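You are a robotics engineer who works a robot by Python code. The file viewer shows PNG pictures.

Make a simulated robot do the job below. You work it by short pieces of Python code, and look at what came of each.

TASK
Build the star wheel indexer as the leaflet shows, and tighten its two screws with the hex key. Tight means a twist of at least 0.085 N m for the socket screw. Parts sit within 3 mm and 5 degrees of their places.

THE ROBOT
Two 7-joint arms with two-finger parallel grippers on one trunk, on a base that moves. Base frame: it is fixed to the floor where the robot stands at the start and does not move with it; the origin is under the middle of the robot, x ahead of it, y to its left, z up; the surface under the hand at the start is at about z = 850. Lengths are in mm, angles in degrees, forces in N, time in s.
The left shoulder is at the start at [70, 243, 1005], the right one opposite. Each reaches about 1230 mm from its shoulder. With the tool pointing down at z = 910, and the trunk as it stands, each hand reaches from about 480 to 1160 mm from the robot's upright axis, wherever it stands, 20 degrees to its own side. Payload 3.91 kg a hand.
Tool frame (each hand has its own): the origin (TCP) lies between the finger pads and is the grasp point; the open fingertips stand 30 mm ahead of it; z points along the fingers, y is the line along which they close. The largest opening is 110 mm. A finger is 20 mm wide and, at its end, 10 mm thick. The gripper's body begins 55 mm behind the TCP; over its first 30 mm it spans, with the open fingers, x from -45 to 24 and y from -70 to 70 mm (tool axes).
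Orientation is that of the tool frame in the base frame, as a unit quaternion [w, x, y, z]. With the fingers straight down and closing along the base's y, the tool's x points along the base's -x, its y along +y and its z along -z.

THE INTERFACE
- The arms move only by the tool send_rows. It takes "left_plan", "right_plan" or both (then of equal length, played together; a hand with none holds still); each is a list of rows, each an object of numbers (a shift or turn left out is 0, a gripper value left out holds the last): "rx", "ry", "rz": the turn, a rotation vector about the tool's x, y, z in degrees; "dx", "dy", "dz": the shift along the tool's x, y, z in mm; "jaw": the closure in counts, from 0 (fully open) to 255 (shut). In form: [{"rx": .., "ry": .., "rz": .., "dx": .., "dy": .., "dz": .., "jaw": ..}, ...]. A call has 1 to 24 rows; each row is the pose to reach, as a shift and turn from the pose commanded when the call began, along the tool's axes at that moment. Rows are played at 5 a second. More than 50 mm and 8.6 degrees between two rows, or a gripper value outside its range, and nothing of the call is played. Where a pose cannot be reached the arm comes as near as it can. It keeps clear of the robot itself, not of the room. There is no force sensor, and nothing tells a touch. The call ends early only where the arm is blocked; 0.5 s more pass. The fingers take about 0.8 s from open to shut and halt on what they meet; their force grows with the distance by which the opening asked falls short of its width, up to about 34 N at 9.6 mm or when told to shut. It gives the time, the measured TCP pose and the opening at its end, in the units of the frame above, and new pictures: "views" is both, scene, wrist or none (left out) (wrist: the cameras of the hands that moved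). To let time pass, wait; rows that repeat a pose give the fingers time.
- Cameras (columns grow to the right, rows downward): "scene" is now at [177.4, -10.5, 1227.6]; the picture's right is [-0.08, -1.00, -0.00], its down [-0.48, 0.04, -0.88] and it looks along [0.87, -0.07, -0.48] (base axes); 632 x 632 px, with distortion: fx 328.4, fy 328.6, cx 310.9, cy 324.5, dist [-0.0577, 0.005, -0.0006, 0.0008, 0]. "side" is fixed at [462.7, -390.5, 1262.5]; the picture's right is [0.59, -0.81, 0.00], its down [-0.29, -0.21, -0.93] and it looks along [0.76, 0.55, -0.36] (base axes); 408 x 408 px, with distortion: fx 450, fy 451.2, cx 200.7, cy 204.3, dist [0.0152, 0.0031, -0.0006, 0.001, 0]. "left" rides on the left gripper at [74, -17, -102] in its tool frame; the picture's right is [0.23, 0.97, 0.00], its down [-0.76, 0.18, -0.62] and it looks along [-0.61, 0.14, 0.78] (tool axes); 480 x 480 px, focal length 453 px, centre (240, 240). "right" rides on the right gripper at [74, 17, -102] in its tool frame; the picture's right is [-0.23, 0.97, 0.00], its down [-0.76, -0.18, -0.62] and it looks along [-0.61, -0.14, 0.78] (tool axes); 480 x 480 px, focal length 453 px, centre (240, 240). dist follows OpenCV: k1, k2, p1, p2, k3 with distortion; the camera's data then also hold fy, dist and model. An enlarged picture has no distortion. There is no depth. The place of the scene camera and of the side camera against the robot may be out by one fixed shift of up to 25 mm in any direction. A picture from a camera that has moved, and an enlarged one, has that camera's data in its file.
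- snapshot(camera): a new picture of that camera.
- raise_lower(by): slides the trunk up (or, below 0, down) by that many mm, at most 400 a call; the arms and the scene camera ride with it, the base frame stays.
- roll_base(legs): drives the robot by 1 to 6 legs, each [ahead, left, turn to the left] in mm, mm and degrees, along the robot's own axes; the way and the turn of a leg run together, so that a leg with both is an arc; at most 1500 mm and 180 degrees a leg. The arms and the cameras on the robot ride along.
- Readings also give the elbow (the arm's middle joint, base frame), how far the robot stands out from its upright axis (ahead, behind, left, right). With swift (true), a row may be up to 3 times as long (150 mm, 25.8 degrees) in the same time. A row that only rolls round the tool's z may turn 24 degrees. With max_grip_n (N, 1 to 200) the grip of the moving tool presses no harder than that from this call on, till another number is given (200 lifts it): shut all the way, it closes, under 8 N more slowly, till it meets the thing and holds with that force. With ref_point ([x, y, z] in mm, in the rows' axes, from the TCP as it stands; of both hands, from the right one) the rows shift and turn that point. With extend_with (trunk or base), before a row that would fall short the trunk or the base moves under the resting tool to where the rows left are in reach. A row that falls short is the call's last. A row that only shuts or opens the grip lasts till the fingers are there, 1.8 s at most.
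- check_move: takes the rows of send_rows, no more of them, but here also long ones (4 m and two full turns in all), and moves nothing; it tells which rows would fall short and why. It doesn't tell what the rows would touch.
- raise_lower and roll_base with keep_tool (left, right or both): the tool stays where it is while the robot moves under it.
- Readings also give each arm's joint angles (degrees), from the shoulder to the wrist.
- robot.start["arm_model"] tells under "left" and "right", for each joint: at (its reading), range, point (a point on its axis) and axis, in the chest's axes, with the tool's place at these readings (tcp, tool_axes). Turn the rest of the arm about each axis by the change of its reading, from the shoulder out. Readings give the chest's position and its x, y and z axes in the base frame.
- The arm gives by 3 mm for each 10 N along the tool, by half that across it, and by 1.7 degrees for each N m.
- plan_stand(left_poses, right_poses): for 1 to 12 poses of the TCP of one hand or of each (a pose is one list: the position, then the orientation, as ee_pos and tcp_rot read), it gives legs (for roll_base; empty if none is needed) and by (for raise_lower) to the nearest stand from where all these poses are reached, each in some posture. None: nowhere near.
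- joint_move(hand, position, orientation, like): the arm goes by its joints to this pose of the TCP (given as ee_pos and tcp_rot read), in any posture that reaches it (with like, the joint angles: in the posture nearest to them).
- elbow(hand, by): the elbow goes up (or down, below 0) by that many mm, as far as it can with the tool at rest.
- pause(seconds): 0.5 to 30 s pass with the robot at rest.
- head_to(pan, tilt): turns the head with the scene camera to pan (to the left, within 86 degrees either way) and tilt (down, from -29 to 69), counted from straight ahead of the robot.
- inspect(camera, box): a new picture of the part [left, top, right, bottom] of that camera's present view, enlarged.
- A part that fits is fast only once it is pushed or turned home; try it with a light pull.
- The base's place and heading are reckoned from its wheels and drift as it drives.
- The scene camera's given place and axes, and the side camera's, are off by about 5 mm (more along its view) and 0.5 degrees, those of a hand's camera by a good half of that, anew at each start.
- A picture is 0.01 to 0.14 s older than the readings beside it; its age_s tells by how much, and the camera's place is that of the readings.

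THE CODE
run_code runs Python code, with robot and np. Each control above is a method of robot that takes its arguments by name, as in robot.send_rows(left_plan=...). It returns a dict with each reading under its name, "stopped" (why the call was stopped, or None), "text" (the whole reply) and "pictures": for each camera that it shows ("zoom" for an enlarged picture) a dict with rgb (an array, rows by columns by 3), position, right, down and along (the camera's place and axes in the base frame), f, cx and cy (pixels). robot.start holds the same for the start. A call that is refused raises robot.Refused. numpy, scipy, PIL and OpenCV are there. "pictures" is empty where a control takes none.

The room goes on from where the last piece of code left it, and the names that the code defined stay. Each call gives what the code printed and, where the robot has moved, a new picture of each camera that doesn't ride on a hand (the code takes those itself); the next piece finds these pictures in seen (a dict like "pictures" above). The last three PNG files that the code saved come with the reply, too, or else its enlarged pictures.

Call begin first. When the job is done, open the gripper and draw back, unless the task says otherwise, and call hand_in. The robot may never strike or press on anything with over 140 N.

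Request:
begin()

```text
The code runs in /workdir/runs/start0.
t: 0.0
left_ee_pos: [704.8, 226.7, 1139.8]
left_tcp_rot: [-0.001, 0.0, 1.0, 0.001]
left_width: 109.9
left_joint angles: [103.7, 46.1, -70.8, 103.2, 106.9, -115.3, 62.6]
left_elbow: [455.9, 607.4, 1113.2]
right_ee_pos: [736.5, -386.6, 1170.4]
right_tcp_rot: [-0.001, 0.0, 1.0, 0.0]
right_width: 110.0
right_joint angles: [113.1, 55.6, -81.7, 94.6, -73.8, 115.4, -136.4]
right_elbow: [378.5, -668.6, 1139.5]
trunk travel left (down, up): [-450.0, 490.0]
robot x, y, heading: [-0.7, 4.5, -0.0]
stands out: [803.0, 270.0, 700.0, 757.0]
chest position: [10.2, -1.6, 1004.5]
chest axes: [[1.0, 0.0, -0.0093], [0.0, 1.0, 0.0008], [0.0093, -0.0008, 1.0]]
head pan, tilt: [-4.7, 28.1]
at 0 s; pictures: scene, side
```

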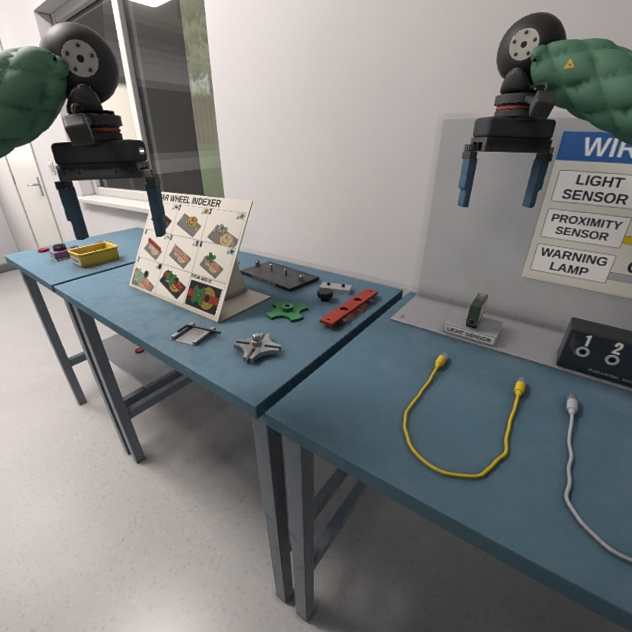

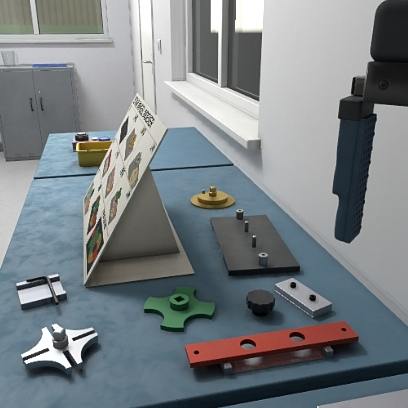

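```python
import numpy as np, cv2, json
from PIL import Image
def save(p,name):
    Image.fromarray(p['rgb'] if isinstance(p,dict) else p).save(name)
r=robot.inspect(camera='scene',box=[120,185,270,335]); save(r['pictures']['zoom'],'a.png'); print(r['text'])
r=robot.inspect(camera='scene',box=[160,230,390,390]); save(r['pictures']['zoom'],'b.png')
r=robot.inspect(camera='side',box=[0,160,400,408]); save(r['pictures']['zoom'],'c.png')
print(robot.start.keys())
print(robot.start['arm_model'])
print({k:v for k,v in r['pictures']['zoom'].items() if k!='rgb'})
```

```text
4.05 times; it has an f, cx and cy of its own
dict_keys(['stopped', 'text', 't', 'left_ee_pos', 'left_tcp_rot', 'left_width', 'left_joint angles', 'left_elbow', 'right_ee_pos', 'right_tcp_rot', 'right_width', 'right_joint angles', 'right_elbow', 'trunk travel left (down, up)', 'robot x, y, heading', 'stands out', 'chest position', 'chest axes', 'head pan, tilt', 'pictures', 'arm_model'])
{'left': {'at': [103.7, 46.07, -70.8, 103.21, 106.94, -115.29, 62.59], 'range': [[-66.0, 170.0], [-23.0, 147.0], [-147.0, 147.0], [2.0, 144.0], [-164.0, 164.0], [-115.0, 115.0], [-172.0, 172.0]], 'point': [[60.6, 156.7, 1.2], [60.6, 243.3, 1.1], [169.7, 360.2, 28.7], [445.8, 608.6, 111.1], [540.4, 500.9, 190.9], [679.3, 228.6, 338.5], [680.3, 228.6, 283.5]], 'axis': [[0.0, -1.0, 0.0008], [-0.2459, 0.0008, 0.9693], [-0.6725, -0.7203, -0.17], [0.4618, -0.2289, -0.8569], [-0.4093, 0.8021, -0.4348], [-0.8873, -0.461, -0.0151], [-0.0173, 0.0007, 0.9998]], 'slides': [False, False, False, False, False, False, False], 'tcp': [682.6, 228.5, 148.5], 'tool_axes': [[-0.9998, -0.0007, -0.0173], [-0.0007, 1.0, -0.0007], [0.0173, -0.0007, -0.9998]]}, 'right': {'at': [113.1, 55.58, -81.71, 94.55, -73.81, 115.38, -136.41], 'range': [[-66.0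, 170.0], [-23.0, 147.0], [-147.0, 147.0], [2.0, 144.0], [-164.0, 164.0], [-115.0, 115.0], [-172.0, 172.0]], 'point': [[60.6, -155.0, 1.4], [60.6, -241.7, 1.5], [144.6, -375.5, 38.4], [366.3, -666.9, 141.5], [490.8, -596.2, 221.4], [710.3, -384.6, 370.6], [711.3, -384.6, 315.6]], 'axis': [[0.0, -1.0, 0.0008], [0.4009, -0.0008, -0.9161], [0.5178, -0.8247, 0.2273], [-0.5057, -0.0808, 0.8589], [0.6468, 0.6234, 0.4394], [-0.6893, 0.7244, -0.0131], [0.0177, -0.0012, -0.9998]], 'slides': [False, False, False, False, False, False, False], 'tcp': [713.7, -384.8, 180.6], 'tool_axes': [[-0.9998, 0.0001, -0.0177], [0.0001, 1.0, -0.0012], [0.0177, -0.0012, -0.9998]]}}
{'position': array([ 462.7, -390.5, 1262.5]), 'right': array([ 0.5852, -0.8109,  0.    ]), 'down': array([-0.2947, -0.2127, -0.9316]), 'along': array([ 0.7555,  0.5451, -0.3635]), 'f': 460.6, 'cx': 204.9, 'cy': 194.6, 'age_s': 0.068}
at 0 s; pictures: a.png, b.png, c.png
```

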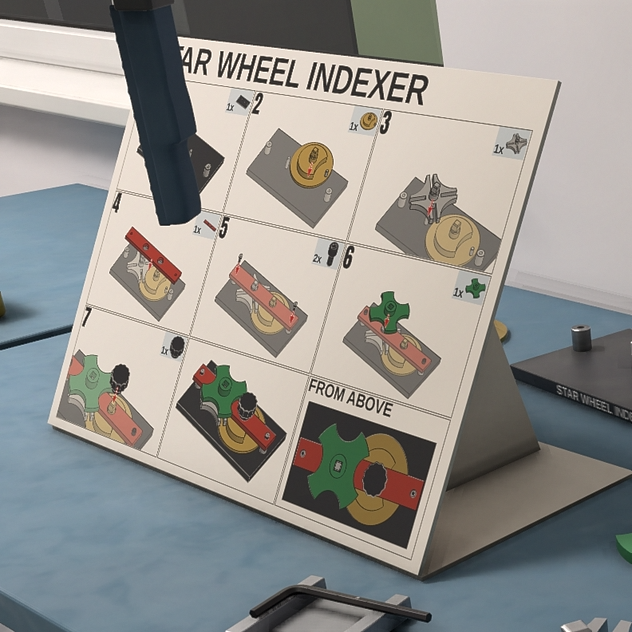

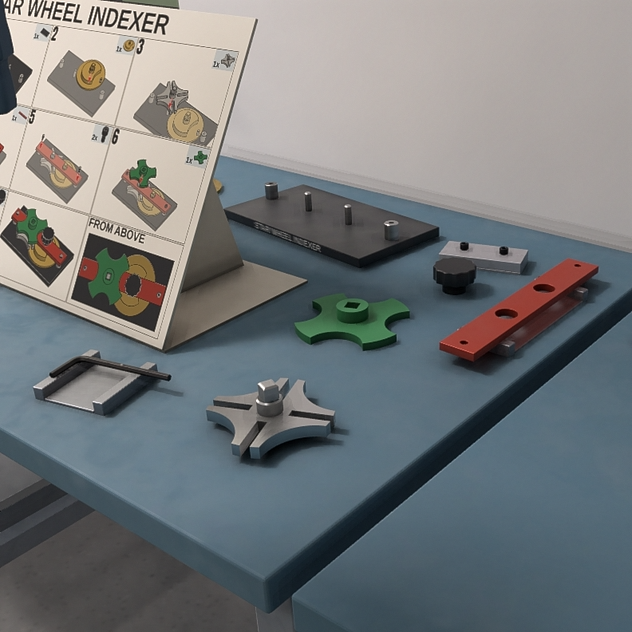

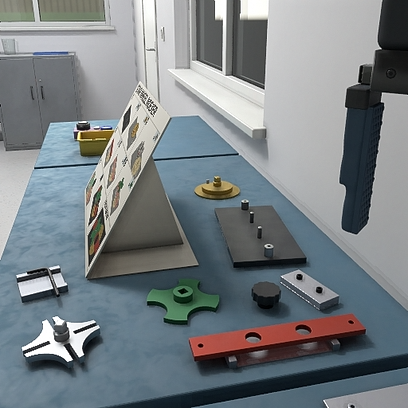

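```python
from scipy.spatial.transform import Rotation as Rot
def ray(p,u,v):
    f=p['f']; fy=p.get('fy',f)
    if 'dist' in p and p['dist'] is not None:
        K=np.array([[f,0,p['cx']],[0,fy,p['cy']],[0,0,1.]])
        x,y=cv2.undistortPoints(np.array([[[u,v]]],float),K,np.array(p['dist'],float))[0,0]
    else:
        x,y=(u-p['cx'])/f,(v-p['cy'])/fy
    d=np.array(p['along'])+x*np.array(p['right'])+y*np.array(p['down'])
    return np.array(p['position'],float),d/np.linalg.norm(d)
def onz(p,u,v,z):
    o,d=ray(p,u,v); return o+d*(z-o[2])/d[2]
def proj(p,X):
    X=np.array(X,float)-p['position']
    x=X@np.array(p['right']);y=X@np.array(p['down']);z=X@np.array(p['along'])
    x=x/z;y=y/z
    if 'dist' in p and p['dist'] is not None:
        k1,k2,p1,p2,k3=p['dist'];r2=x*x+y*y
        s=1+k1*r2+k2*r2**2+k3*r2**3
        x,y=x*s+2*p1*x*y+p2*(r2+2*x*x), y*s+p1*(r2+2*y*y)+2*p2*x*y
    return np.stack([p['cx']+p['f']*x,p['cy']+p.get('fy',p['f'])*y],-1)
def tri(obs):
    A=np.zeros((3,3));b=np.zeros(3);R=[]
    for p,u,v in obs:
        o,d=ray(p,u,v);M=np.eye(3)-np.outer(d,d);A+=M;b+=M@o;R.append((M,o))
    X=np.linalg.solve(A,b)
    return X,[round(float(np.linalg.norm(M@(X-o))),2) for M,o in R]
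np.set_printoptions(precision=2,suppress=True,linewidth=160)
S0=robot.start['pictures']['scene'];D0=robot.start['pictures']['side']
print({k:v for k,v in S0.items() if k!='rgb'})
for n,a,b in [('star',(258,341),(59,336)),('green',(286,306),(180,298)),('knob',(325,291),(260,297)),('post1',(300,274),(264,255)),('post2',(257,262),(240,211)),('redhole',(326,321),(196,352)),('redhole2',(371,291),(349,330))]:
    print(n,tri([(S0,*a),(D0,*b)]))
for n,a in [('corner',(258,409)),('c2',(403,291)),('c3',(55,287))]:
    print(n,onz(S0,*a,850))
print('yellow',onz(D0,213,200,855))
r=robot.inspect(camera='scene',box=[160,200,250,270]); save(r['pictures']['zoom'],'a.png'); print(r['text'])
r=robot.inspect(camera='scene',box=[130,245,230,325]); save(r['pictures']['zoom'],'b.png')
r=robot.inspect(camera='side',box=[180,170,320,290]); save(r['pictures']['zoom'],'c.png')
```

```text
{'position': array([ 177.4,  -10.5, 1227.6]), 'right': array([-0.08, -1.  , -0.  ]), 'down': array([-0.48,  0.04, -0.88]), 'along': array([ 0.87, -0.07, -0.48]), 'f': 328.4, 'cx': 310.9, 'cy': 324.5, 'fy': 328.6, 'dist': array([-0.06,  0.01, -0.  ,  0.  ,  0.  ]), 'model': 'radial', 'age_s': 0.035}
star (array([752.69,  50.83, 880.61]), [1.93, 1.93])
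green (array([935.48,  -9.19, 868.04]), [0.06, 0.06])
knob (array([ 998.06, -116.65,  878.59]), [0.71, 0.71])
post1 (array([1122.5 ,  -56.03,  881.85]), [3.0, 3.0])
post2 (array([1272.46,   84.89,  879.93]), [1.61, 1.61])
redhole (array([ 852.19, -101.7 ,  864.58]), [0.5, 0.5])
redhole2 (array([1015.66, -249.77,  866.33]), [1.16, 1.16])
corner [585.52  42.89 850.  ]
c2 [1049.05 -355.68  850.  ]
c3 [1178.7   723.55  850.  ]
yellow [1352.46  212.74  855.  ]
6.79 times; it has an f, cx and cy of its own
at 0 s; pictures: a.png, b.png, c.png
```

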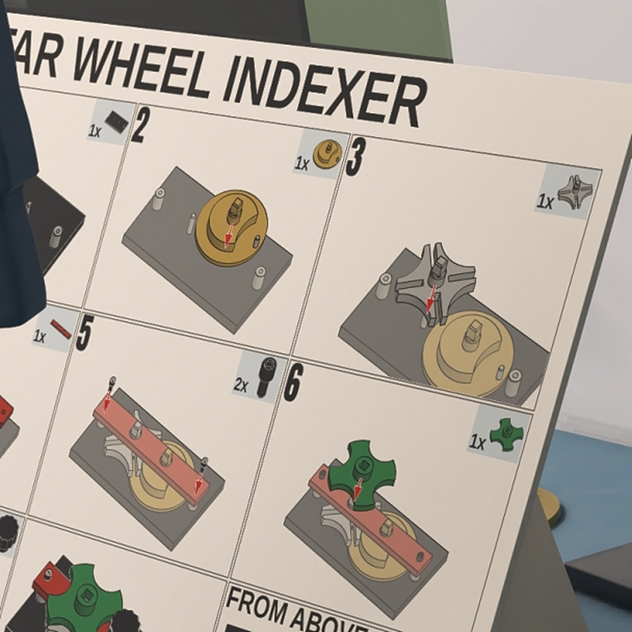

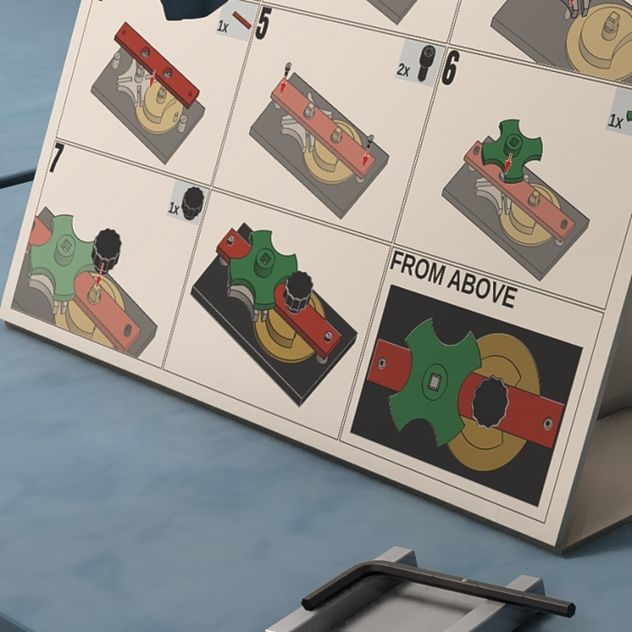

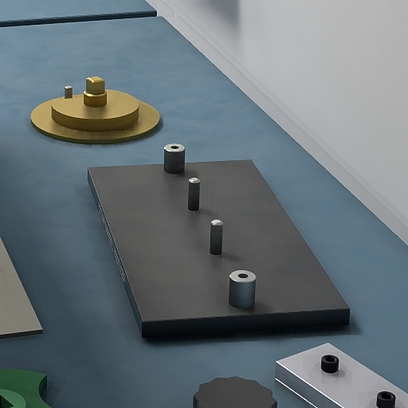

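```python
r=robot.head_to(pan=55,tilt=40); save(r['pictures']['scene'],'a.png'); H1=r['pictures']['scene']
r=robot.head_to(pan=-55,tilt=25); save(r['pictures']['scene'],'b.png'); H2=r['pictures']['scene']
r=robot.snapshot(camera='left'); save(r['pictures']['left'],'c.png'); print(r['text'])
r=robot.head_to(pan=10,tilt=45)
print(r['text'])
```

```text
taken
t: 5.7
left_ee_pos: [705.2, 226.9, 1139.6]
left_tcp_rot: [-0.001, 0.0, 1.0, 0.001]
left_width: 109.9
left_joint angles: [103.7, 46.0, -70.8, 103.2, 106.9, -115.3, 62.5]
left_elbow: [454.4, 604.5, 1111.8]
right_ee_pos: [736.9, -386.5, 1170.6]
right_tcp_rot: [-0.001, 0.0, 1.0, 0.001]
right_width: 110.0
right_joint angles: [113.1, 55.5, -81.7, 94.5, -73.8, 115.4, -136.4]
right_elbow: [378.5, -668.6, 1139.5]
trunk travel left (down, up): [-450.0, 490.0]
robot x, y, heading: [-0.7, 4.5, -0.0]
stands out: [804.0, 270.0, 700.0, 756.0]
chest position: [10.2, -1.6, 1004.5]
chest axes: [[1.0, 0.0, -0.0093], [0.0, 1.0, 0.0008], [0.0093, -0.0008, 1.0]]
head pan, tilt: [10.0, 45.0]
at 6 s; pictures: scene, side, a.png, b.png, c.png
```

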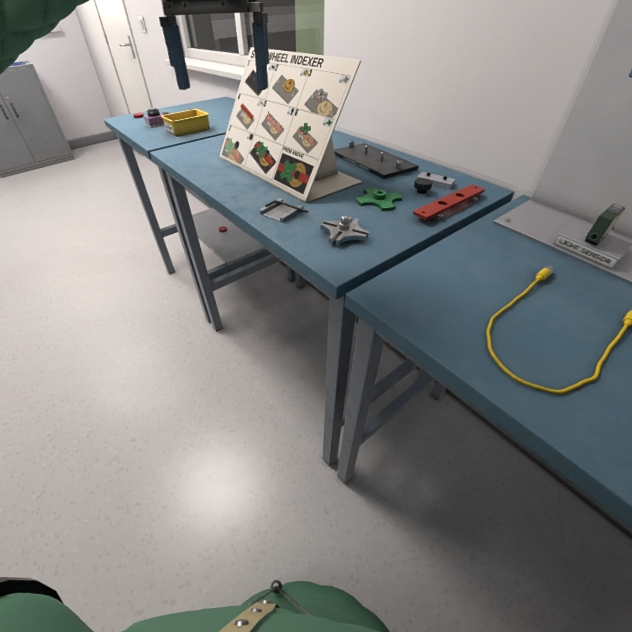

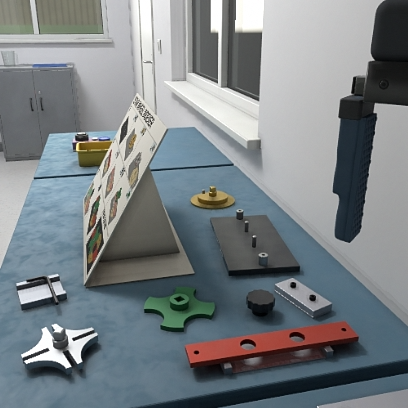

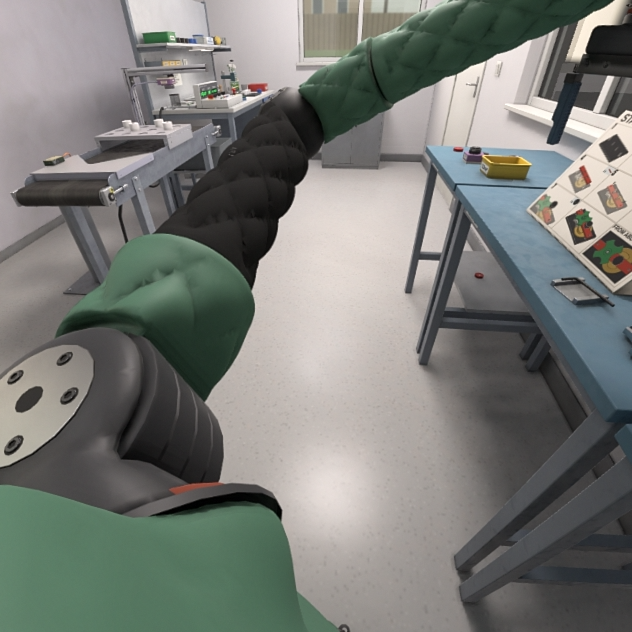

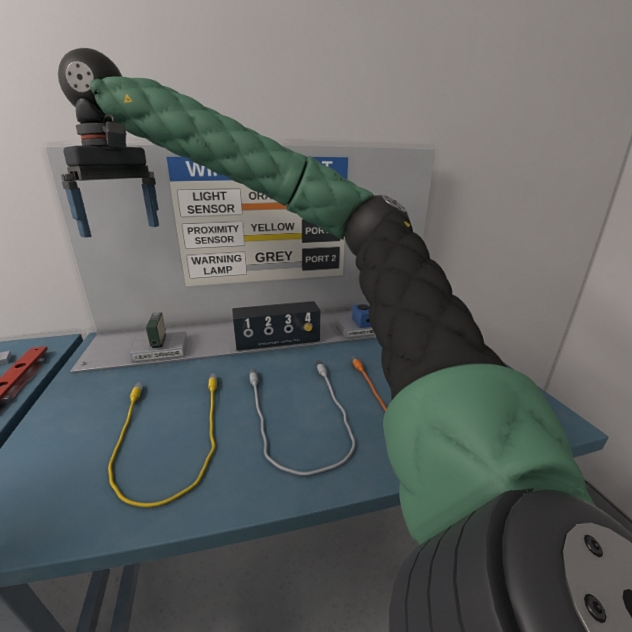

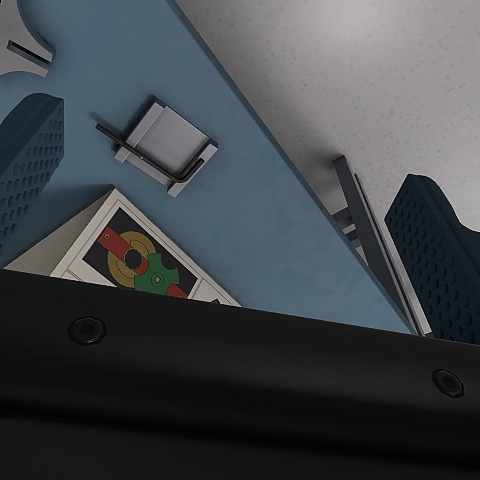

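```python
print('leaflet top R',tri([(S0,253,201),(D0,166,128)]))
print('leaflet bottom R',tri([(S0,220,322),(D0,85,287)]))
print('leaflet foot back R',tri([(S0,271,297),(D0,194,273)]))
print('leaflet bot L',onz(S0,129,287,850))
H3=seen['scene']
a=onz(H3,336,291,850);b=onz(H3,150,152,850);c=onz(H3,514,191,850)
print(a,b,c,np.degrees(np.arctan2(*(b-a)[[1,0]])),np.degrees(np.arctan2(*(c-a)[[1,0]])))
a=onz(H1,612,418,850);b=onz(H1,456,186,850)
print(a,b,np.degrees(np.arctan2(*(b-a)[[1,0]])))
```

```text
leaflet top R (array([ 993.83,   59.05, 1117.05]), [1.46, 1.46])
leaflet bottom R (array([879.04, 149.3 , 859.03]), [0.06, 0.06])
leaflet foot back R (array([1028.2 ,   32.25,  854.49]), [0.78, 0.78])
leaflet bot L [1153.04  476.08  850.  ]
[578.65  49.55 850.  ] [1182.25  732.03  850.  ] [1060.18 -354.74  850.  ] 48.50970407438009 -40.01600808494795
[568.58  52.27 850.  ] [1181.36  740.88  850.  ] 48.33503833453267
at 6 s; pictures: none, as the robot has not moved
```

```python
r=robot.raise_lower(by=370); print(r['text'])
r=robot.roll_base(legs=[[0,0,-41.3],[0,700,0]]); print(r['text'])
r=robot.head_to(pan=0,tilt=50)
```

```text
t: 10.9
left_ee_pos: [705.6, 225.6, 1506.9]
left_tcp_rot: [-0.002, 0.0, 1.0, 0.001]
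left_width: 109.9
left_joint angles: [103.8, 46.1, -70.7, 103.4, 107.2, -115.5, 62.8]
left_elbow: [454.6, 605.6, 1479.4]
right_ee_pos: [736.8, -386.9, 1539.2]
right_tcp_rot: [-0.001, 0.0, 1.0, 0.001]
right_width: 110.0
right_joint angles: [113.3, 55.7, -81.7, 94.8, -73.5, 115.5, -136.2]
right_elbow: [373.3, -671.1, 1509.5]
trunk travel left (down, up): [-820.0, 120.0]
robot x, y, heading: [-0.7, 4.5, -0.0]
stands out: [804.0, 270.0, 700.0, 758.0]
chest position: [13.1, -0.1, 1372.0]
chest axes: [[1.0, 0.0, -0.0097], [0.0, 1.0, 0.0009], [0.0097, -0.0009, 1.0]]
head pan, tilt: [10.0, 45.0]
t: 17.3
left_ee_pos: [1137.0, 207.2, 1508.6]
left_tcp_rot: [0.0, 0.359, 0.933, 0.002]
left_width: 109.9
left_joint angles: [103.9, 46.1, -70.6, 103.5, 107.3, -115.5, 62.9]
left_elbow: [1208.9, 659.3, 1481.0]
right_ee_pos: [749.9, -268.2, 1539.0]
right_tcp_rot: [-0.001, 0.36, 0.933, 0.001]
right_width: 110.0
right_joint angles: [113.3, 55.7, -81.7, 94.8, -73.5, 115.6, -136.2]
right_elbow: [294.9, -233.2, 1508.8]
trunk travel left (down, up): [-817.0, 123.0]
robot x, y, heading: [467.8, 514.2, -42.1]
stands out: [804.0, 270.0, 698.0, 760.0]
chest position: [473.0, 502.5, 1372.7]
chest axes: [[0.7416, -0.6708, -0.0095], [0.6708, 0.7416, 0.0019], [0.0057, -0.0078, 1.0]]
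head pan, tilt: [10.0, 45.0]
at 18 s; pictures: scene, side
```

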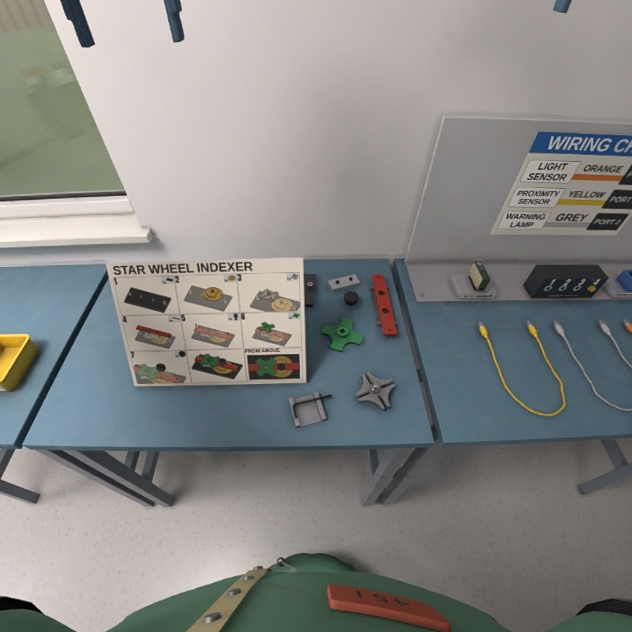

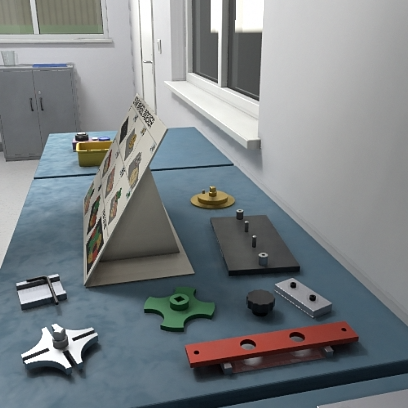

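```python
r=robot.inspect(camera='scene',box=[105,255,310,390]); save(r['pictures']['zoom'],'a.png'); print(r['text'])
r=robot.inspect(camera='scene',box=[170,265,240,325]); save(r['pictures']['zoom'],'b.png')
r=robot.inspect(camera='scene',box=[235,262,310,325]); save(r['pictures']['zoom'],'c.png')
```

```text
3.00 times; it has an f, cx and cy of its own
at 18 s; pictures: a.png, b.png, c.png
```

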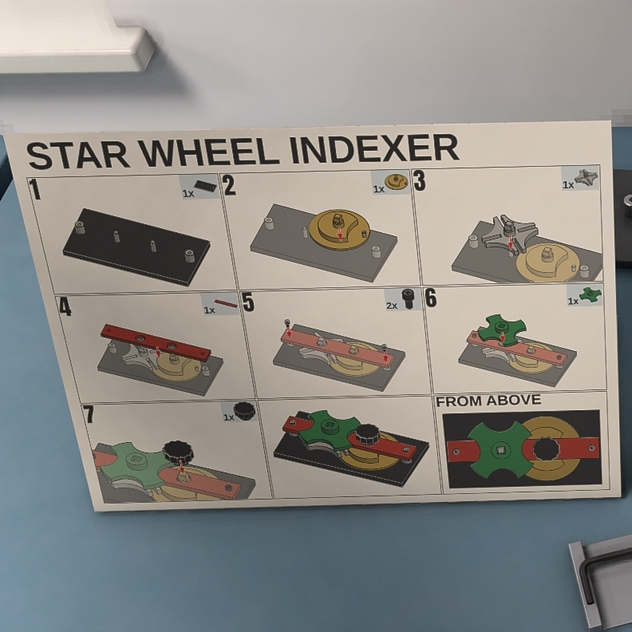

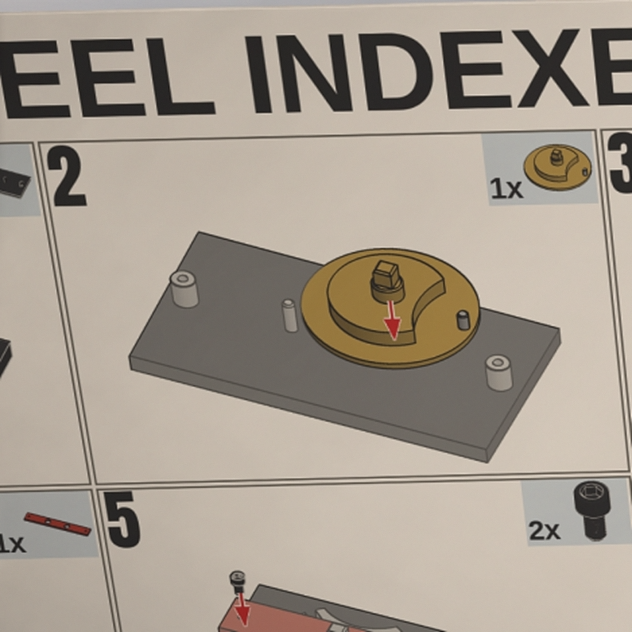

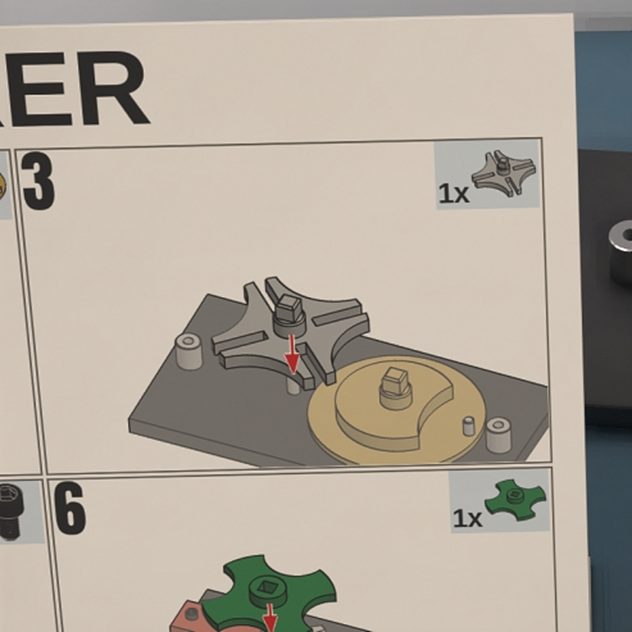

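```python
r=robot.inspect(camera='scene',box=[120,305,210,390]); save(r['pictures']['zoom'],'a.png'); print(r['text'])
r=robot.inspect(camera='scene',box=[180,305,255,385]); save(r['pictures']['zoom'],'b.png')
r=robot.inspect(camera='scene',box=[238,312,310,386]); save(r['pictures']['zoom'],'c.png')
```

```text
6.72 times; it has an f, cx and cy of its own
at 18 s; pictures: a.png, b.png, c.png
```

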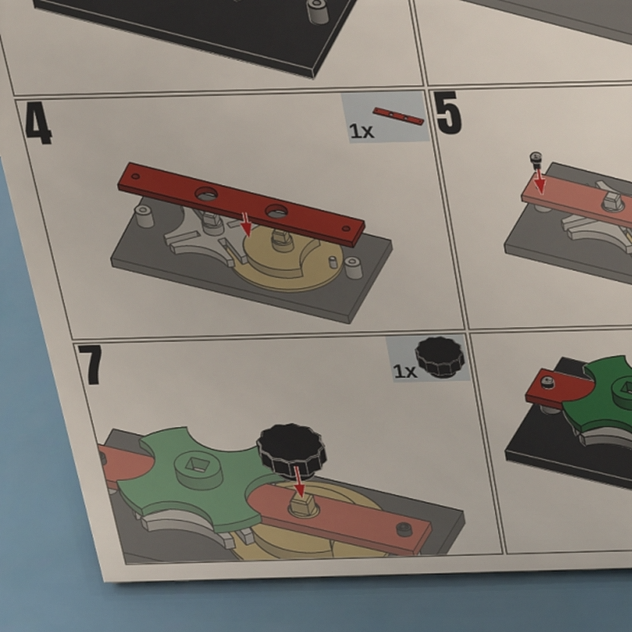

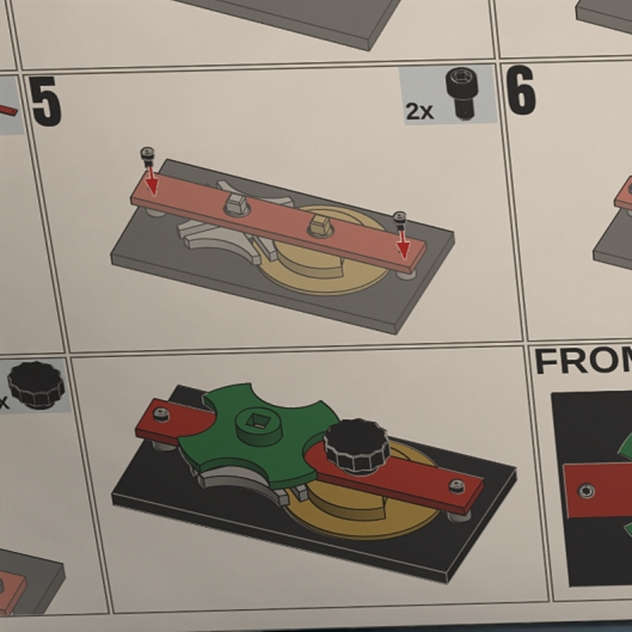

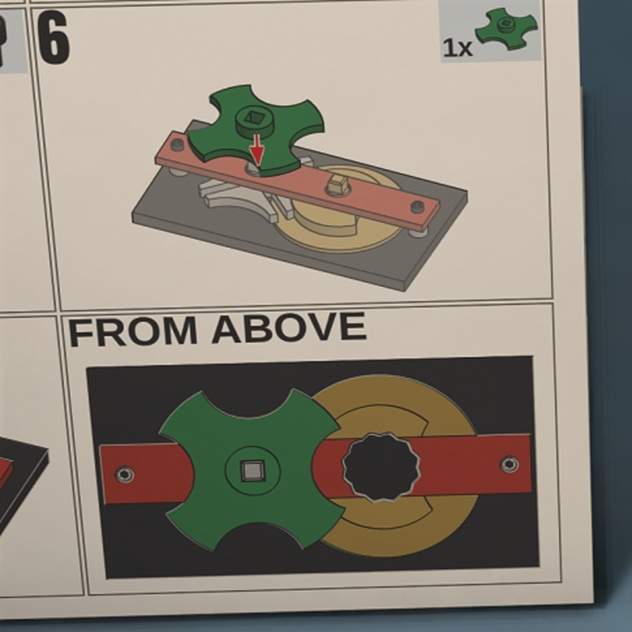

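```python
TH=np.radians(-41.5); O=np.array([580.,47.,0.])
RL=Rot.from_euler('z',TH).as_matrix()   # bench frame -> base frame
def toL(p): return (np.array(p,float)-O)@RL
def toB(p): return RL@np.array(p,float)+O
def q2R(q): return Rot.from_quat([q[1],q[2],q[3],q[0]]).as_matrix()
def R2q(R):
    q=Rot.from_matrix(R).as_quat(); return [float(q[3]),float(q[0]),float(q[1]),float(q[2])]
def Rz(a): return Rot.from_euler('z',a,degrees=True).as_matrix()
def Ry(a): return Rot.from_euler('y',a,degrees=True).as_matrix()
def Rx(a): return Rot.from_euler('x',a,degrees=True).as_matrix()
RD=np.diag([-1.,1,-1])
def down(yaw=0,tilt=0): return Rz(yaw)@Ry(tilt)@RD   # tilt>0: fingers point back to camera side, camera looks more steeply down
def yawof(R): return np.degrees(np.arctan2(-R[0,1],R[1,1]))
ST={}
def upd(r):
    if 'left_ee_pos' in r:
        ST['r']=r
        for h in('left','right'):
            ST[h]=(toL(r[h+'_ee_pos']),RL.T@q2R(r[h+'_tcp_rot']))
    return r
def picL(p):
    q=dict(p); q['position']=toL(p['position'])
    for k in('right','down','along'): q[k]=np.array(p[k],float)@RL
    return q
upd(robot.pause(seconds=0.5))
CMD={h:(ST[h][0].copy(),ST[h][1].copy()) for h in('left','right')}
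LT=(toL([993.8,59,1120]),toL([993.8,59,1120])+np.array([0,430,0]))
def segd(a,b,c,d):
    t=np.linspace(0,1,60)[:,None];P=a+(b-a)*t;Q=c+(d-c)*t
    return np.linalg.norm(P[:,None]-Q[None],axis=2).min()
def status(h):
    r=ST['r'];p,R=ST[h];e=toL(r[h+'_elbow']);w=p-190*R[:,2]
    er=Rot.from_matrix(R@CMD[h][1].T).as_rotvec(degrees=True)
    print(h,'p',p,'yaw %.1f'%yawof(R),'z',R[:,2],'| meas-cmd',p-CMD[h][0],er,'| w',r[h+'_width'],'J',r[h+'_joint angles'],'elb',e.round(),'clr %.0f'%segd(e,w,*LT),'t',r['t'],'STOP '+str(r['stopped']) if r['stopped'] else '')
def mkrows(h,wps,step=40,astep=8,rstep=20):
    p0,R0=CMD[h];rows=[];pa,Ra=p0,R0
    for (p,R) in wps:
        rv=Rot.from_matrix(Ra.T@R).as_rotvec(degrees=True)
        roll=np.linalg.norm(rv[:2])<0.01 and np.linalg.norm(p-pa)<0.01
        n=max(1,int(np.ceil(max(np.linalg.norm(p-pa)/step,np.linalg.norm(rv)/(rstep if roll else astep))-1e-6)))
        for i in range(1,n+1):
            rows.append((pa+(p-pa)*i/n,Ra@Rot.from_rotvec(rv*i/n,degrees=True).as_matrix()))
        pa,Ra=p,R
    return rows
def rel(h,poses,jaw=None):
    p0,R0=CMD[h];out=[]
    for p,R in poses:
        d=R0.T@(p-p0);rv=Rot.from_matrix(R0.T@R).as_rotvec(degrees=True)
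        row=dict(dx=float(d[0]),dy=float(d[1]),dz=float(d[2]),rx=float(rv[0]),ry=float(rv[1]),rz=float(rv[2]))
        if jaw is not None: row['jaw']=jaw
        out.append(row)
    return out
def play(h,poses,jaw=None,**kw):
    for i in range(0,len(poses),20):
        ch=poses[i:i+20]
        r=upd(robot.send_rows(**{h+'_plan':rel(h,ch,jaw)},**kw))
        if r['stopped']:
            print('STOPPED',r['text']); CMD[h]=(ST[h][0].copy(),ST[h][1].copy()); raise RuntimeError('stopped')
        CMD[h]=(ch[-1][0].copy(),ch[-1][1].copy())
    return r
def go(h,p=None,R=None,step=40,astep=8,rstep=20,jaw=None,quiet=False,**kw):
    p=CMD[h][0] if p is None else np.array(p,float); R=CMD[h][1] if R is None else R
    r=play(h,mkrows(h,[(p,R)],step,astep,rstep),jaw,**kw)
    if not quiet: status(h)
    return r
def chk(h,p,R):
    r=robot.check_move(**{h+'_plan':rel(h,[(np.array(p,float),R)])}); print(r['text'])
def snap(h,name=None):
    r=robot.snapshot(camera=h); p=picL(r['pictures'][h])
    if h in('left','right'): p['tool']=(ST[h][0].copy(),ST[h][1].copy()); p['hand']=h
    if name: save(p,name)
    return p
def zoom(h,box,name=None):
    r=robot.inspect(camera=h,box=[int(round(b)) for b in box]); p=picL(r['pictures']['zoom'])
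    if h in('left','right'): p['tool']=(ST[h][0].copy(),ST[h][1].copy()); p['hand']=h
    if name: save(p,name)
    return p
status('left');status('right');print(LT, toL([467.8,514.2,0]))
chk('right',[250,150,1150],down(0,20))
```

```text
left p [ 311.68  489.52 1510.4 ] yaw -0.6 z [-0.  0. -1.] | meas-cmd [0. 0. 0.] [0. 0. 0.] | w 109.9 J [103.9, 46.1, -70.6, 103.5, 107.3, -115.5, 62.9] elb [  68.  876. 1480.] clr 452 t 18.9 
right p [ 337.24 -123.42 1538.3 ] yaw -0.7 z [-0.  0. -1.] | meas-cmd [0. 0. 0.] [0. 0. 0.] | w 110.0 J [113.3, 55.7, -81.7, 94.8, -73.5, 115.6, -136.2] elb [ -28. -399. 1510.] clr 730 t 18.9 
(array([ 301.97,  283.18, 1120.  ]), array([ 301.97,  713.18, 1120.  ])) [-393.61  275.57    0.  ]
every row is in reach
at 19 s; pictures: scene, side
```

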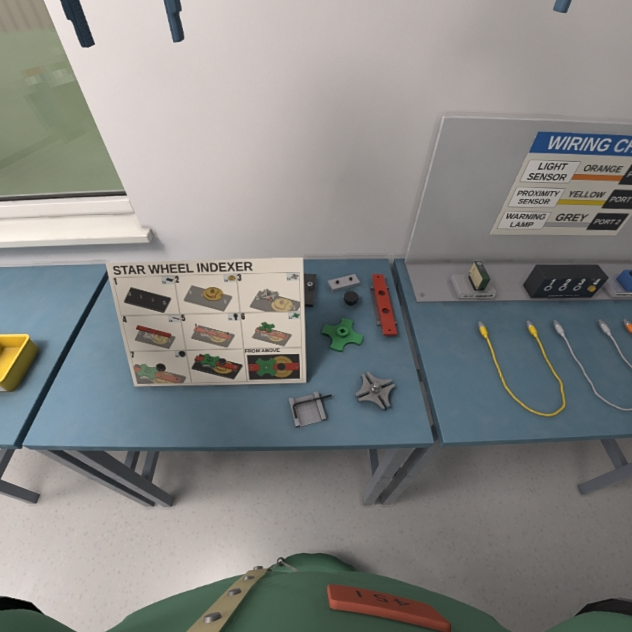

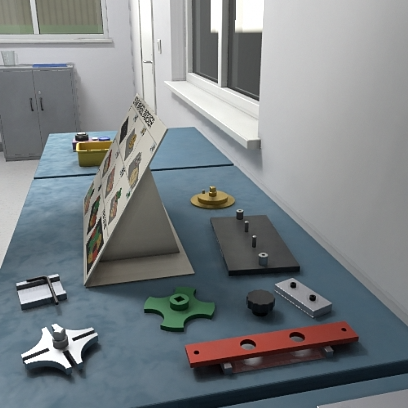

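```python
go('right',[250,100,1400],down(0,10))
go('right',[280,130,1170],down(0,20))
P1=snap('right','a.png')
print({k:v for k,v in P1.items() if k!='rgb'})
print(ST['r']['text'])
```

```text
right p [ 246.33  104.45 1401.4 ] yaw 0.1 z [-0.17 -0.   -0.99] | meas-cmd [-3.67  4.45  1.4 ] [-0.02 -0.2   0.12] | w 110.0 J [115.5, 45.9, -95.8, 112.9, -60.3, 98.4, -112.9] elb [  33. -338. 1543.] clr 502 t 21.4 
right p [ 274.52  130.99 1172.6 ] yaw 0.1 z [-0.34 -0.01 -0.94] | meas-cmd [-5.48  0.99  2.6 ] [-0.44  0.03  0.07] | w 110.0 J [100.7, 41.0, -104.4, 109.4, -67.2, 88.9, -115.4] elb [  94. -305. 1439.] clr 278 t 23.2 
{'position': array([ 240.22,  150.44, 1294.8 ]), 'right': array([ 0.21,  0.97, -0.08]), 'down': array([ 0.93, -0.17,  0.33]), 'along': array([ 0.3 , -0.15, -0.94]), 'f': 452.8, 'cx': 240.0, 'cy': 240.0, 'age_s': 0.043, 'tool': (array([ 274.52,  130.99, 1172.6 ]), array([[-0.94, -0.  , -0.34],
       [ 0.  ,  1.  , -0.01],
       [ 0.34, -0.01, -0.94]])), 'hand': 'right'}
t: 23.2
left_ee_pos: [1138.6, 209.9, 1508.5]
left_tcp_rot: [-0.001, 0.359, 0.933, 0.001]
left_width: 109.9
left_joint angles: [104.2, 46.1, -70.5, 103.4, 107.6, -115.8, 63.1]
left_elbow: [1208.6, 658.2, 1480.7]
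right_ee_pos: [872.4, -36.8, 1172.6]
right_tcp_rot: [-0.164, 0.349, 0.921, 0.058]
right_width: 110.0
right_joint angles: [100.7, 41.0, -104.4, 109.4, -67.2, 88.9, -115.4]
right_elbow: [448.5, -243.3, 1438.8]
right joints allow a turn about the tool's z of: [310.0, -60.0]
trunk travel left (down, up): [-817.0, 123.0]
robot x, y, heading: [467.7, 514.0, -42.1]
stands out: [804.0, 270.0, 702.0, 657.0]
chest position: [475.5, 505.2, 1368.5]
chest axes: [[0.7415, -0.6709, -0.0099], [0.671, 0.7415, -0.0004], [0.0076, -0.0063, 1.0]]
head pan, tilt: [0.0, 50.1]
at 23 s; pictures: scene, side, a.png
```

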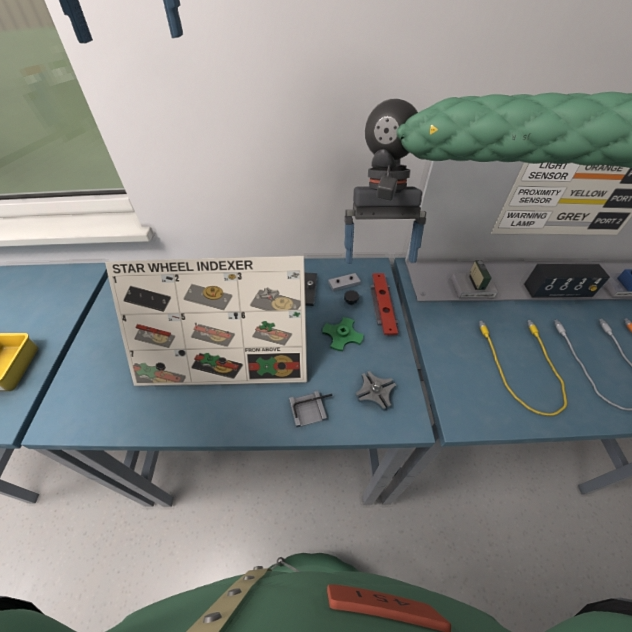

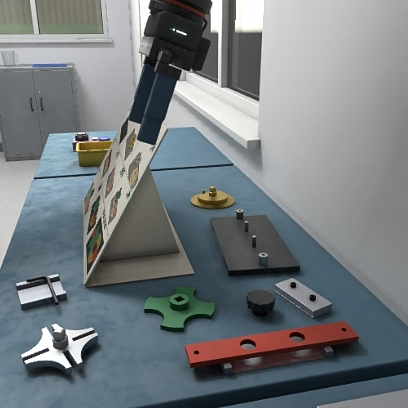

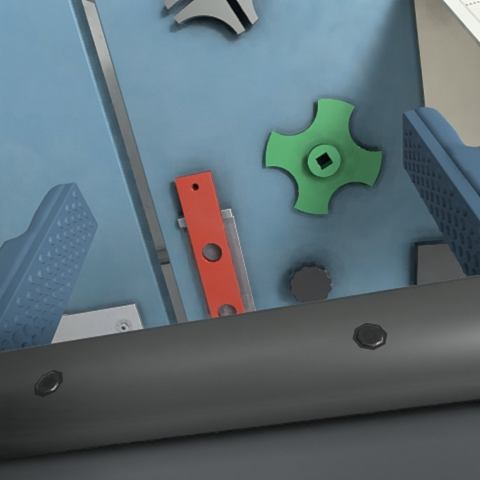

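```python
for i in range(4):
    r=upd(robot.pause(seconds=0.7)); status('right'); print(r['chest position'],toL(r['left_ee_pos']))
go('right',[290,130,1170]);
for i in range(3):
    r=upd(robot.pause(seconds=0.7)); status('right'); print(r['chest position'],toL(r['left_ee_pos']))
```

```text
right p [ 275.45  132.21 1172.8 ] yaw 0.1 z [-0.34 -0.01 -0.94] | meas-cmd [-4.55  2.21  2.8 ] [-0.5  -0.12  0.08] | w 110.0 J [100.7, 41.0, -104.4, 109.3, -67.3, 88.9, -115.4] elb [  93. -302. 1438.] clr 278 t 23.9 
[475.8, 505.1, 1368.4] [ 311.27  492.09 1509.4 ]
right p [ 275.66  132.26 1172.6 ] yaw 0.1 z [-0.34 -0.01 -0.94] | meas-cmd [-4.34  2.26  2.6 ] [-0.5  -0.12  0.08] | w 110.0 J [100.7, 41.0, -104.4, 109.3, -67.3, 88.9, -115.4] elb [  93. -302. 1438.] clr 278 t 24.6 
[475.8, 505.1, 1368.4] [ 311.56  492.08 1509.2 ]
right p [ 275.73  132.19 1172.6 ] yaw 0.1 z [-0.34 -0.01 -0.94] | meas-cmd [-4.27  2.19  2.6 ] [-0.5  -0.12  0.08] | w 110.0 J [100.7, 41.0, -104.4, 109.2, -67.3, 88.9, -115.5] elb [  93. -302. 1438.] clr 278 t 25.3 
[475.8, 505.1, 1368.4] [ 311.63  492.14 1509.3 ]
right p [ 275.59  132.2  1172.6 ] yaw 0.1 z [-0.34 -0.01 -0.94] | meas-cmd [-4.41  2.2   2.6 ] [-0.5  -0.12  0.08] | w 110.0 J [100.7, 41.0, -104.4, 109.2, -67.3, 88.9, -115.5] elb [  93. -302. 1438.] clr 278 t 26.0 
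[475.8, 505.1, 1368.4] [ 311.56  492.08 1509.3 ]
right p [ 287.12  133.05 1172.9 ] yaw 0.1 z [-0.34 -0.01 -0.94] | meas-cmd [-2.88  3.05  2.9 ] [-0.44  0.03  0.07] | w 110.0 J [100.5, 40.4, -104.2, 107.8, -67.2, 89.3, -116.2] elb [  95. -297. 1438.] clr 280 t 26.8 
right p [ 287.38  132.75 1172.5 ] yaw 0.1 z [-0.34 -0.01 -0.94] | meas-cmd [-2.62  2.75  2.5 ] [-0.44  0.03  0.07] | w 110.0 J [100.4, 40.4, -104.2, 107.7, -67.3, 89.3, -116.3] elb [  95. -297. 1438.] clr 279 t 27.5 
[473.9, 504.5, 1367.4] [ 311.77  492.13 1509.1 ]
right p [ 287.37  132.61 1172.7 ] yaw 0.1 z [-0.34 -0.01 -0.94] | meas-cmd [-2.63  2.61  2.7 ] [-0.4  -0.08  0.06] | w 110.0 J [100.4, 40.4, -104.2, 107.7, -67.3, 89.3, -116.3] elb [  95. -297. 1438.] clr 280 t 28.2 
[473.8, 504.6, 1367.4] [ 311.63  492.14 1509.3 ]
right p [ 287.23  132.62 1172.7 ] yaw 0.1 z [-0.34 -0.01 -0.94] | meas-cmd [-2.77  2.62  2.7 ] [-0.4  -0.08  0.06] | w 110.0 J [100.4, 40.4, -104.2, 107.7, -67.3, 89.3, -116.3] elb [  95. -297. 1438.] clr 280 t 28.9 
[473.7, 504.6, 1367.4] [ 311.63  492.14 1509.3 ]
at 29 s; pictures: scene, side
```

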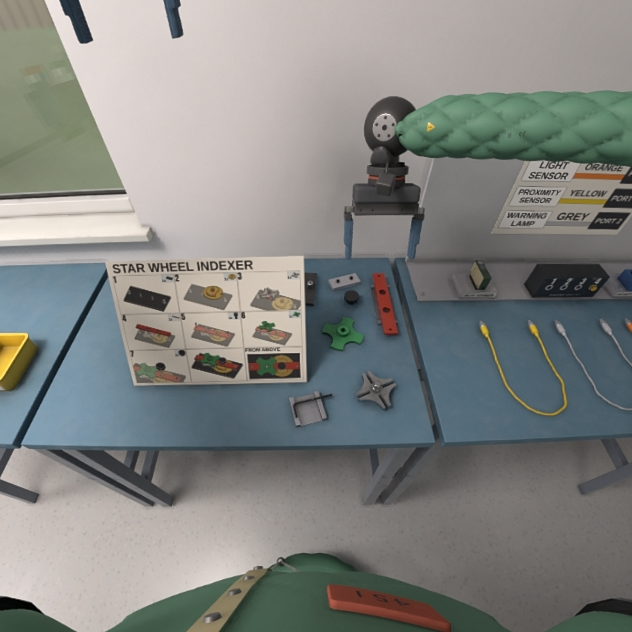

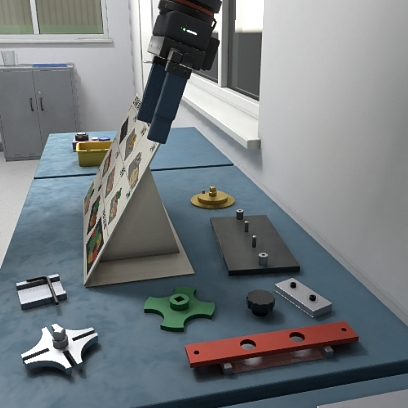

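```python
def anchor(h):
    CMD[h]=(ST[h][0].copy(),ST[h][1].copy())
def fine(h,p=None,R=None,tol=0.3,atol=0.25,n=4,step=40,astep=8,quiet=False,**kw):
    """free-air move, closed on the measured pose"""
    p=CMD[h][0].copy() if p is None else np.array(p,float); R=CMD[h][1].copy() if R is None else R
    if np.linalg.norm(p-CMD[h][0])>1e-6 or np.abs(R-CMD[h][1]).max()>1e-6:
        go(h,p,R,step=step,astep=astep,quiet=True,**kw)
    for i in range(n):
        upd(robot.pause(seconds=0.5))
        e=np.linalg.norm(ST[h][0]-p);a=np.linalg.norm(Rot.from_matrix(ST[h][1]@R.T).as_rotvec(degrees=True))
        if e<tol and a<atol: break
        anchor(h); go(h,p,R,quiet=True)
    else: upd(robot.pause(seconds=0.5))
    if not quiet: status(h)
fine('right',[100,60,1250],down(0,20))
chk('right',[-20,60,1250],down(0,45))
fine('right',[-20,60,1250],down(0,45))
P=snap('right','a.png')
```

```text
right p [ 100.37   59.96 1248.8 ] yaw -0.4 z [-0.35 -0.   -0.94] | meas-cmd [ 0.37 -0.04 -1.2 ] [-0.17  0.41 -0.39] | w 110.0 J [107.7, 56.8, -102.1, 132.6, -62.0, 91.3, -106.4] elb [ -18. -409. 1467.] clr 403 t 36.7 
every row is in reach
right p [ -20.17   60.53 1250.5 ] yaw -0.4 z [-0.71  0.   -0.71] | meas-cmd [-0.17  0.53  0.5 ] [ 0.01  0.06 -0.36] | w 110.0 J [104.8, 59.0, -103.7, 139.5, -42.2, 93.2, -102.4] elb [ -31. -420. 1440.] clr 394 t 42.3
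at 42 s; pictures: scene, side, a.png
```

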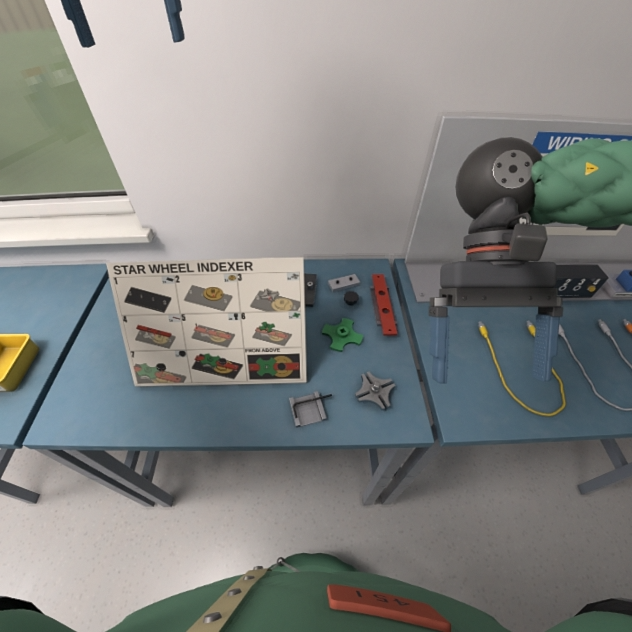

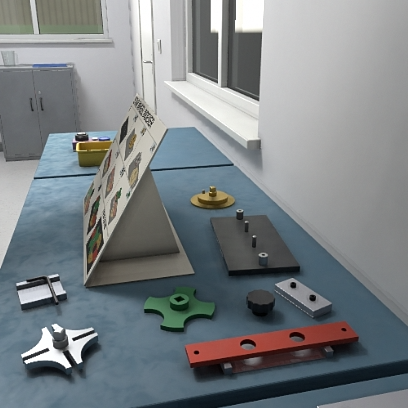

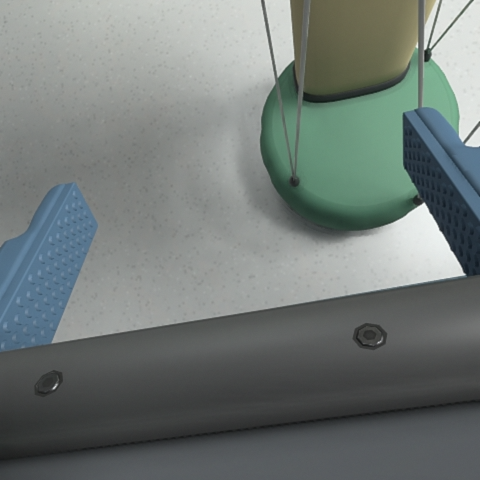

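```python
go('right',[150,60,1250],down(0,20))
r=upd(robot.roll_base(legs=[[55,0,0]])); print(r['robot x, y, heading'],r['stopped'])
upd(robot.pause(seconds=1))
anchor('right');anchor('left')
go('right',[380,120,1050],down(0,15))
upd(robot.pause(seconds=1));status('right')
p=CMD['right'][0].copy()
for d in ([1,0,0],[2,0,0],[3,0,0],[2,0,0],[1,0,0],[0,0,0],[0,1,0],[0,2,0],[0,1,0],[0,0,0],[0,0,-1],[0,0,-2],[0,0,-1],[0,0,0]):
    go('right',p+d,quiet=True); a=ST['right'][0]-p; upd(robot.pause(seconds=0.5)); print(d,a,ST['right'][0]-p,ST['r']['right_tcp_rot'],ST['r']['chest position'],ST['r']['t'])
P=snap('right','a.png')
```

```text
right p [ 148.06   59.02 1250.9 ] yaw -0.1 z [-0.34  0.   -0.94] | meas-cmd [-1.94 -0.98  0.9 ] [ 0.17 -0.35 -0.15] | w 110.0 J [107.1, 55.0, -102.0, 127.1, -62.8, 92.4, -109.9] elb [  -7. -395. 1466.] clr 393 t 43.8 
[505.9, 471.8, -42.0] None
right p [ 382.06  120.51 1049.5 ] yaw 0.0 z [-0.26 -0.   -0.97] | meas-cmd [ 2.06  0.51 -0.5 ] [-0.06  0.09  0.03] | w 110.0 J [92.7, 38.9, -107.7, 102.3, -78.4, 80.9, -120.3] elb [ 165. -289. 1381.] clr 237 t 49.1 
right p [ 381.99  120.59 1049.9 ] yaw 0.0 z [-0.26 -0.   -0.97] | meas-cmd [ 1.99  0.59 -0.1 ] [-0.02 -0.01  0.03] | w 110.0 J [92.7, 38.9, -107.7, 102.2, -78.4, 80.9, -120.4] elb [ 166. -288. 1384.] clr 237 t 50.1 
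[1, 0, 0] [ 2.13  0.58 -0.1 ] [ 2.13  0.58 -0.1 ] [-0.122, 0.351, 0.927, 0.046] [515.6, 467.6, 1370.8] 50.9
[2, 0, 0] [ 4.63 -0.28  1.4 ] [ 4.63 -0.28  1.4 ] [-0.123, 0.351, 0.927, 0.046] [515.6, 467.6, 1370.8] 51.9
[3, 0, 0] [ 4.82 -0.65  1.  ] [ 4.75 -0.71  1.  ] [-0.122, 0.351, 0.927, 0.046] [515.6, 467.6, 1370.8] 52.8
[2, 0, 0] [4.77 0.77 1.  ] [4.84 0.84 1.  ] [-0.122, 0.351, 0.927, 0.046] [515.7, 467.6, 1370.7] 53.8
[1, 0, 0] [ 3.58 -0.15  0.7 ] [ 3.72 -0.15  0.8 ] [-0.122, 0.351, 0.927, 0.046] [515.6, 467.6, 1370.7] 54.7
[0, 0, 0] [ 3.   -0.25 -0.3 ] [ 2.94 -0.18 -0.4 ] [-0.122, 0.351, 0.927, 0.046] [515.6, 467.6, 1370.7] 55.6
[0, 1, 0] [1.15 0.64 2.2 ] [1.15 0.64 2.3 ] [-0.122, 0.351, 0.927, 0.046] [515.6, 467.6, 1370.7] 56.5
[0, 2, 0] [3.53 1.42 2.9 ] [3.52 1.27 2.9 ] [-0.122, 0.351, 0.927, 0.046] [515.6, 467.6, 1370.8] 57.5
[0, 1, 0] [1.95 2.15 1.5 ] [1.87 2.08 1.4 ] [-0.123, 0.351, 0.927, 0.046] [515.6, 467.6, 1370.8] 58.4
[0, 0, 0] [1.25 1.27 1.1 ] [1.26 1.41 1.3 ] [-0.122, 0.351, 0.927, 0.046] [515.6, 467.6, 1370.7] 59.6
[0, 0, -1] [ 2.21 -0.56  0.1 ] [ 2.2 -0.7  0.2] [-0.122, 0.351, 0.927, 0.046] [515.6, 467.6, 1370.8] 60.5
[0, 0, -2] [ 1.73  0.89 -2.7 ] [ 1.74  1.03 -2.8 ] [-0.122, 0.351, 0.927, 0.046] [515.6, 467.6, 1370.8] 61.7
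[0, 0, -1] [ 2.62 -0.72 -1.3 ] [ 2.62 -0.72 -1.3 ] [-0.122, 0.351, 0.927, 0.046] [515.6, 467.6, 1370.7] 62.5
[0, 0, 0] [2.04 0.23 0.3 ] [2.04 0.23 0.1 ] [-0.123, 0.351, 0.927, 0.046] [515.6, 467.6, 1370.7] 63.4
at 63 s; pictures: scene, side, a.png
```

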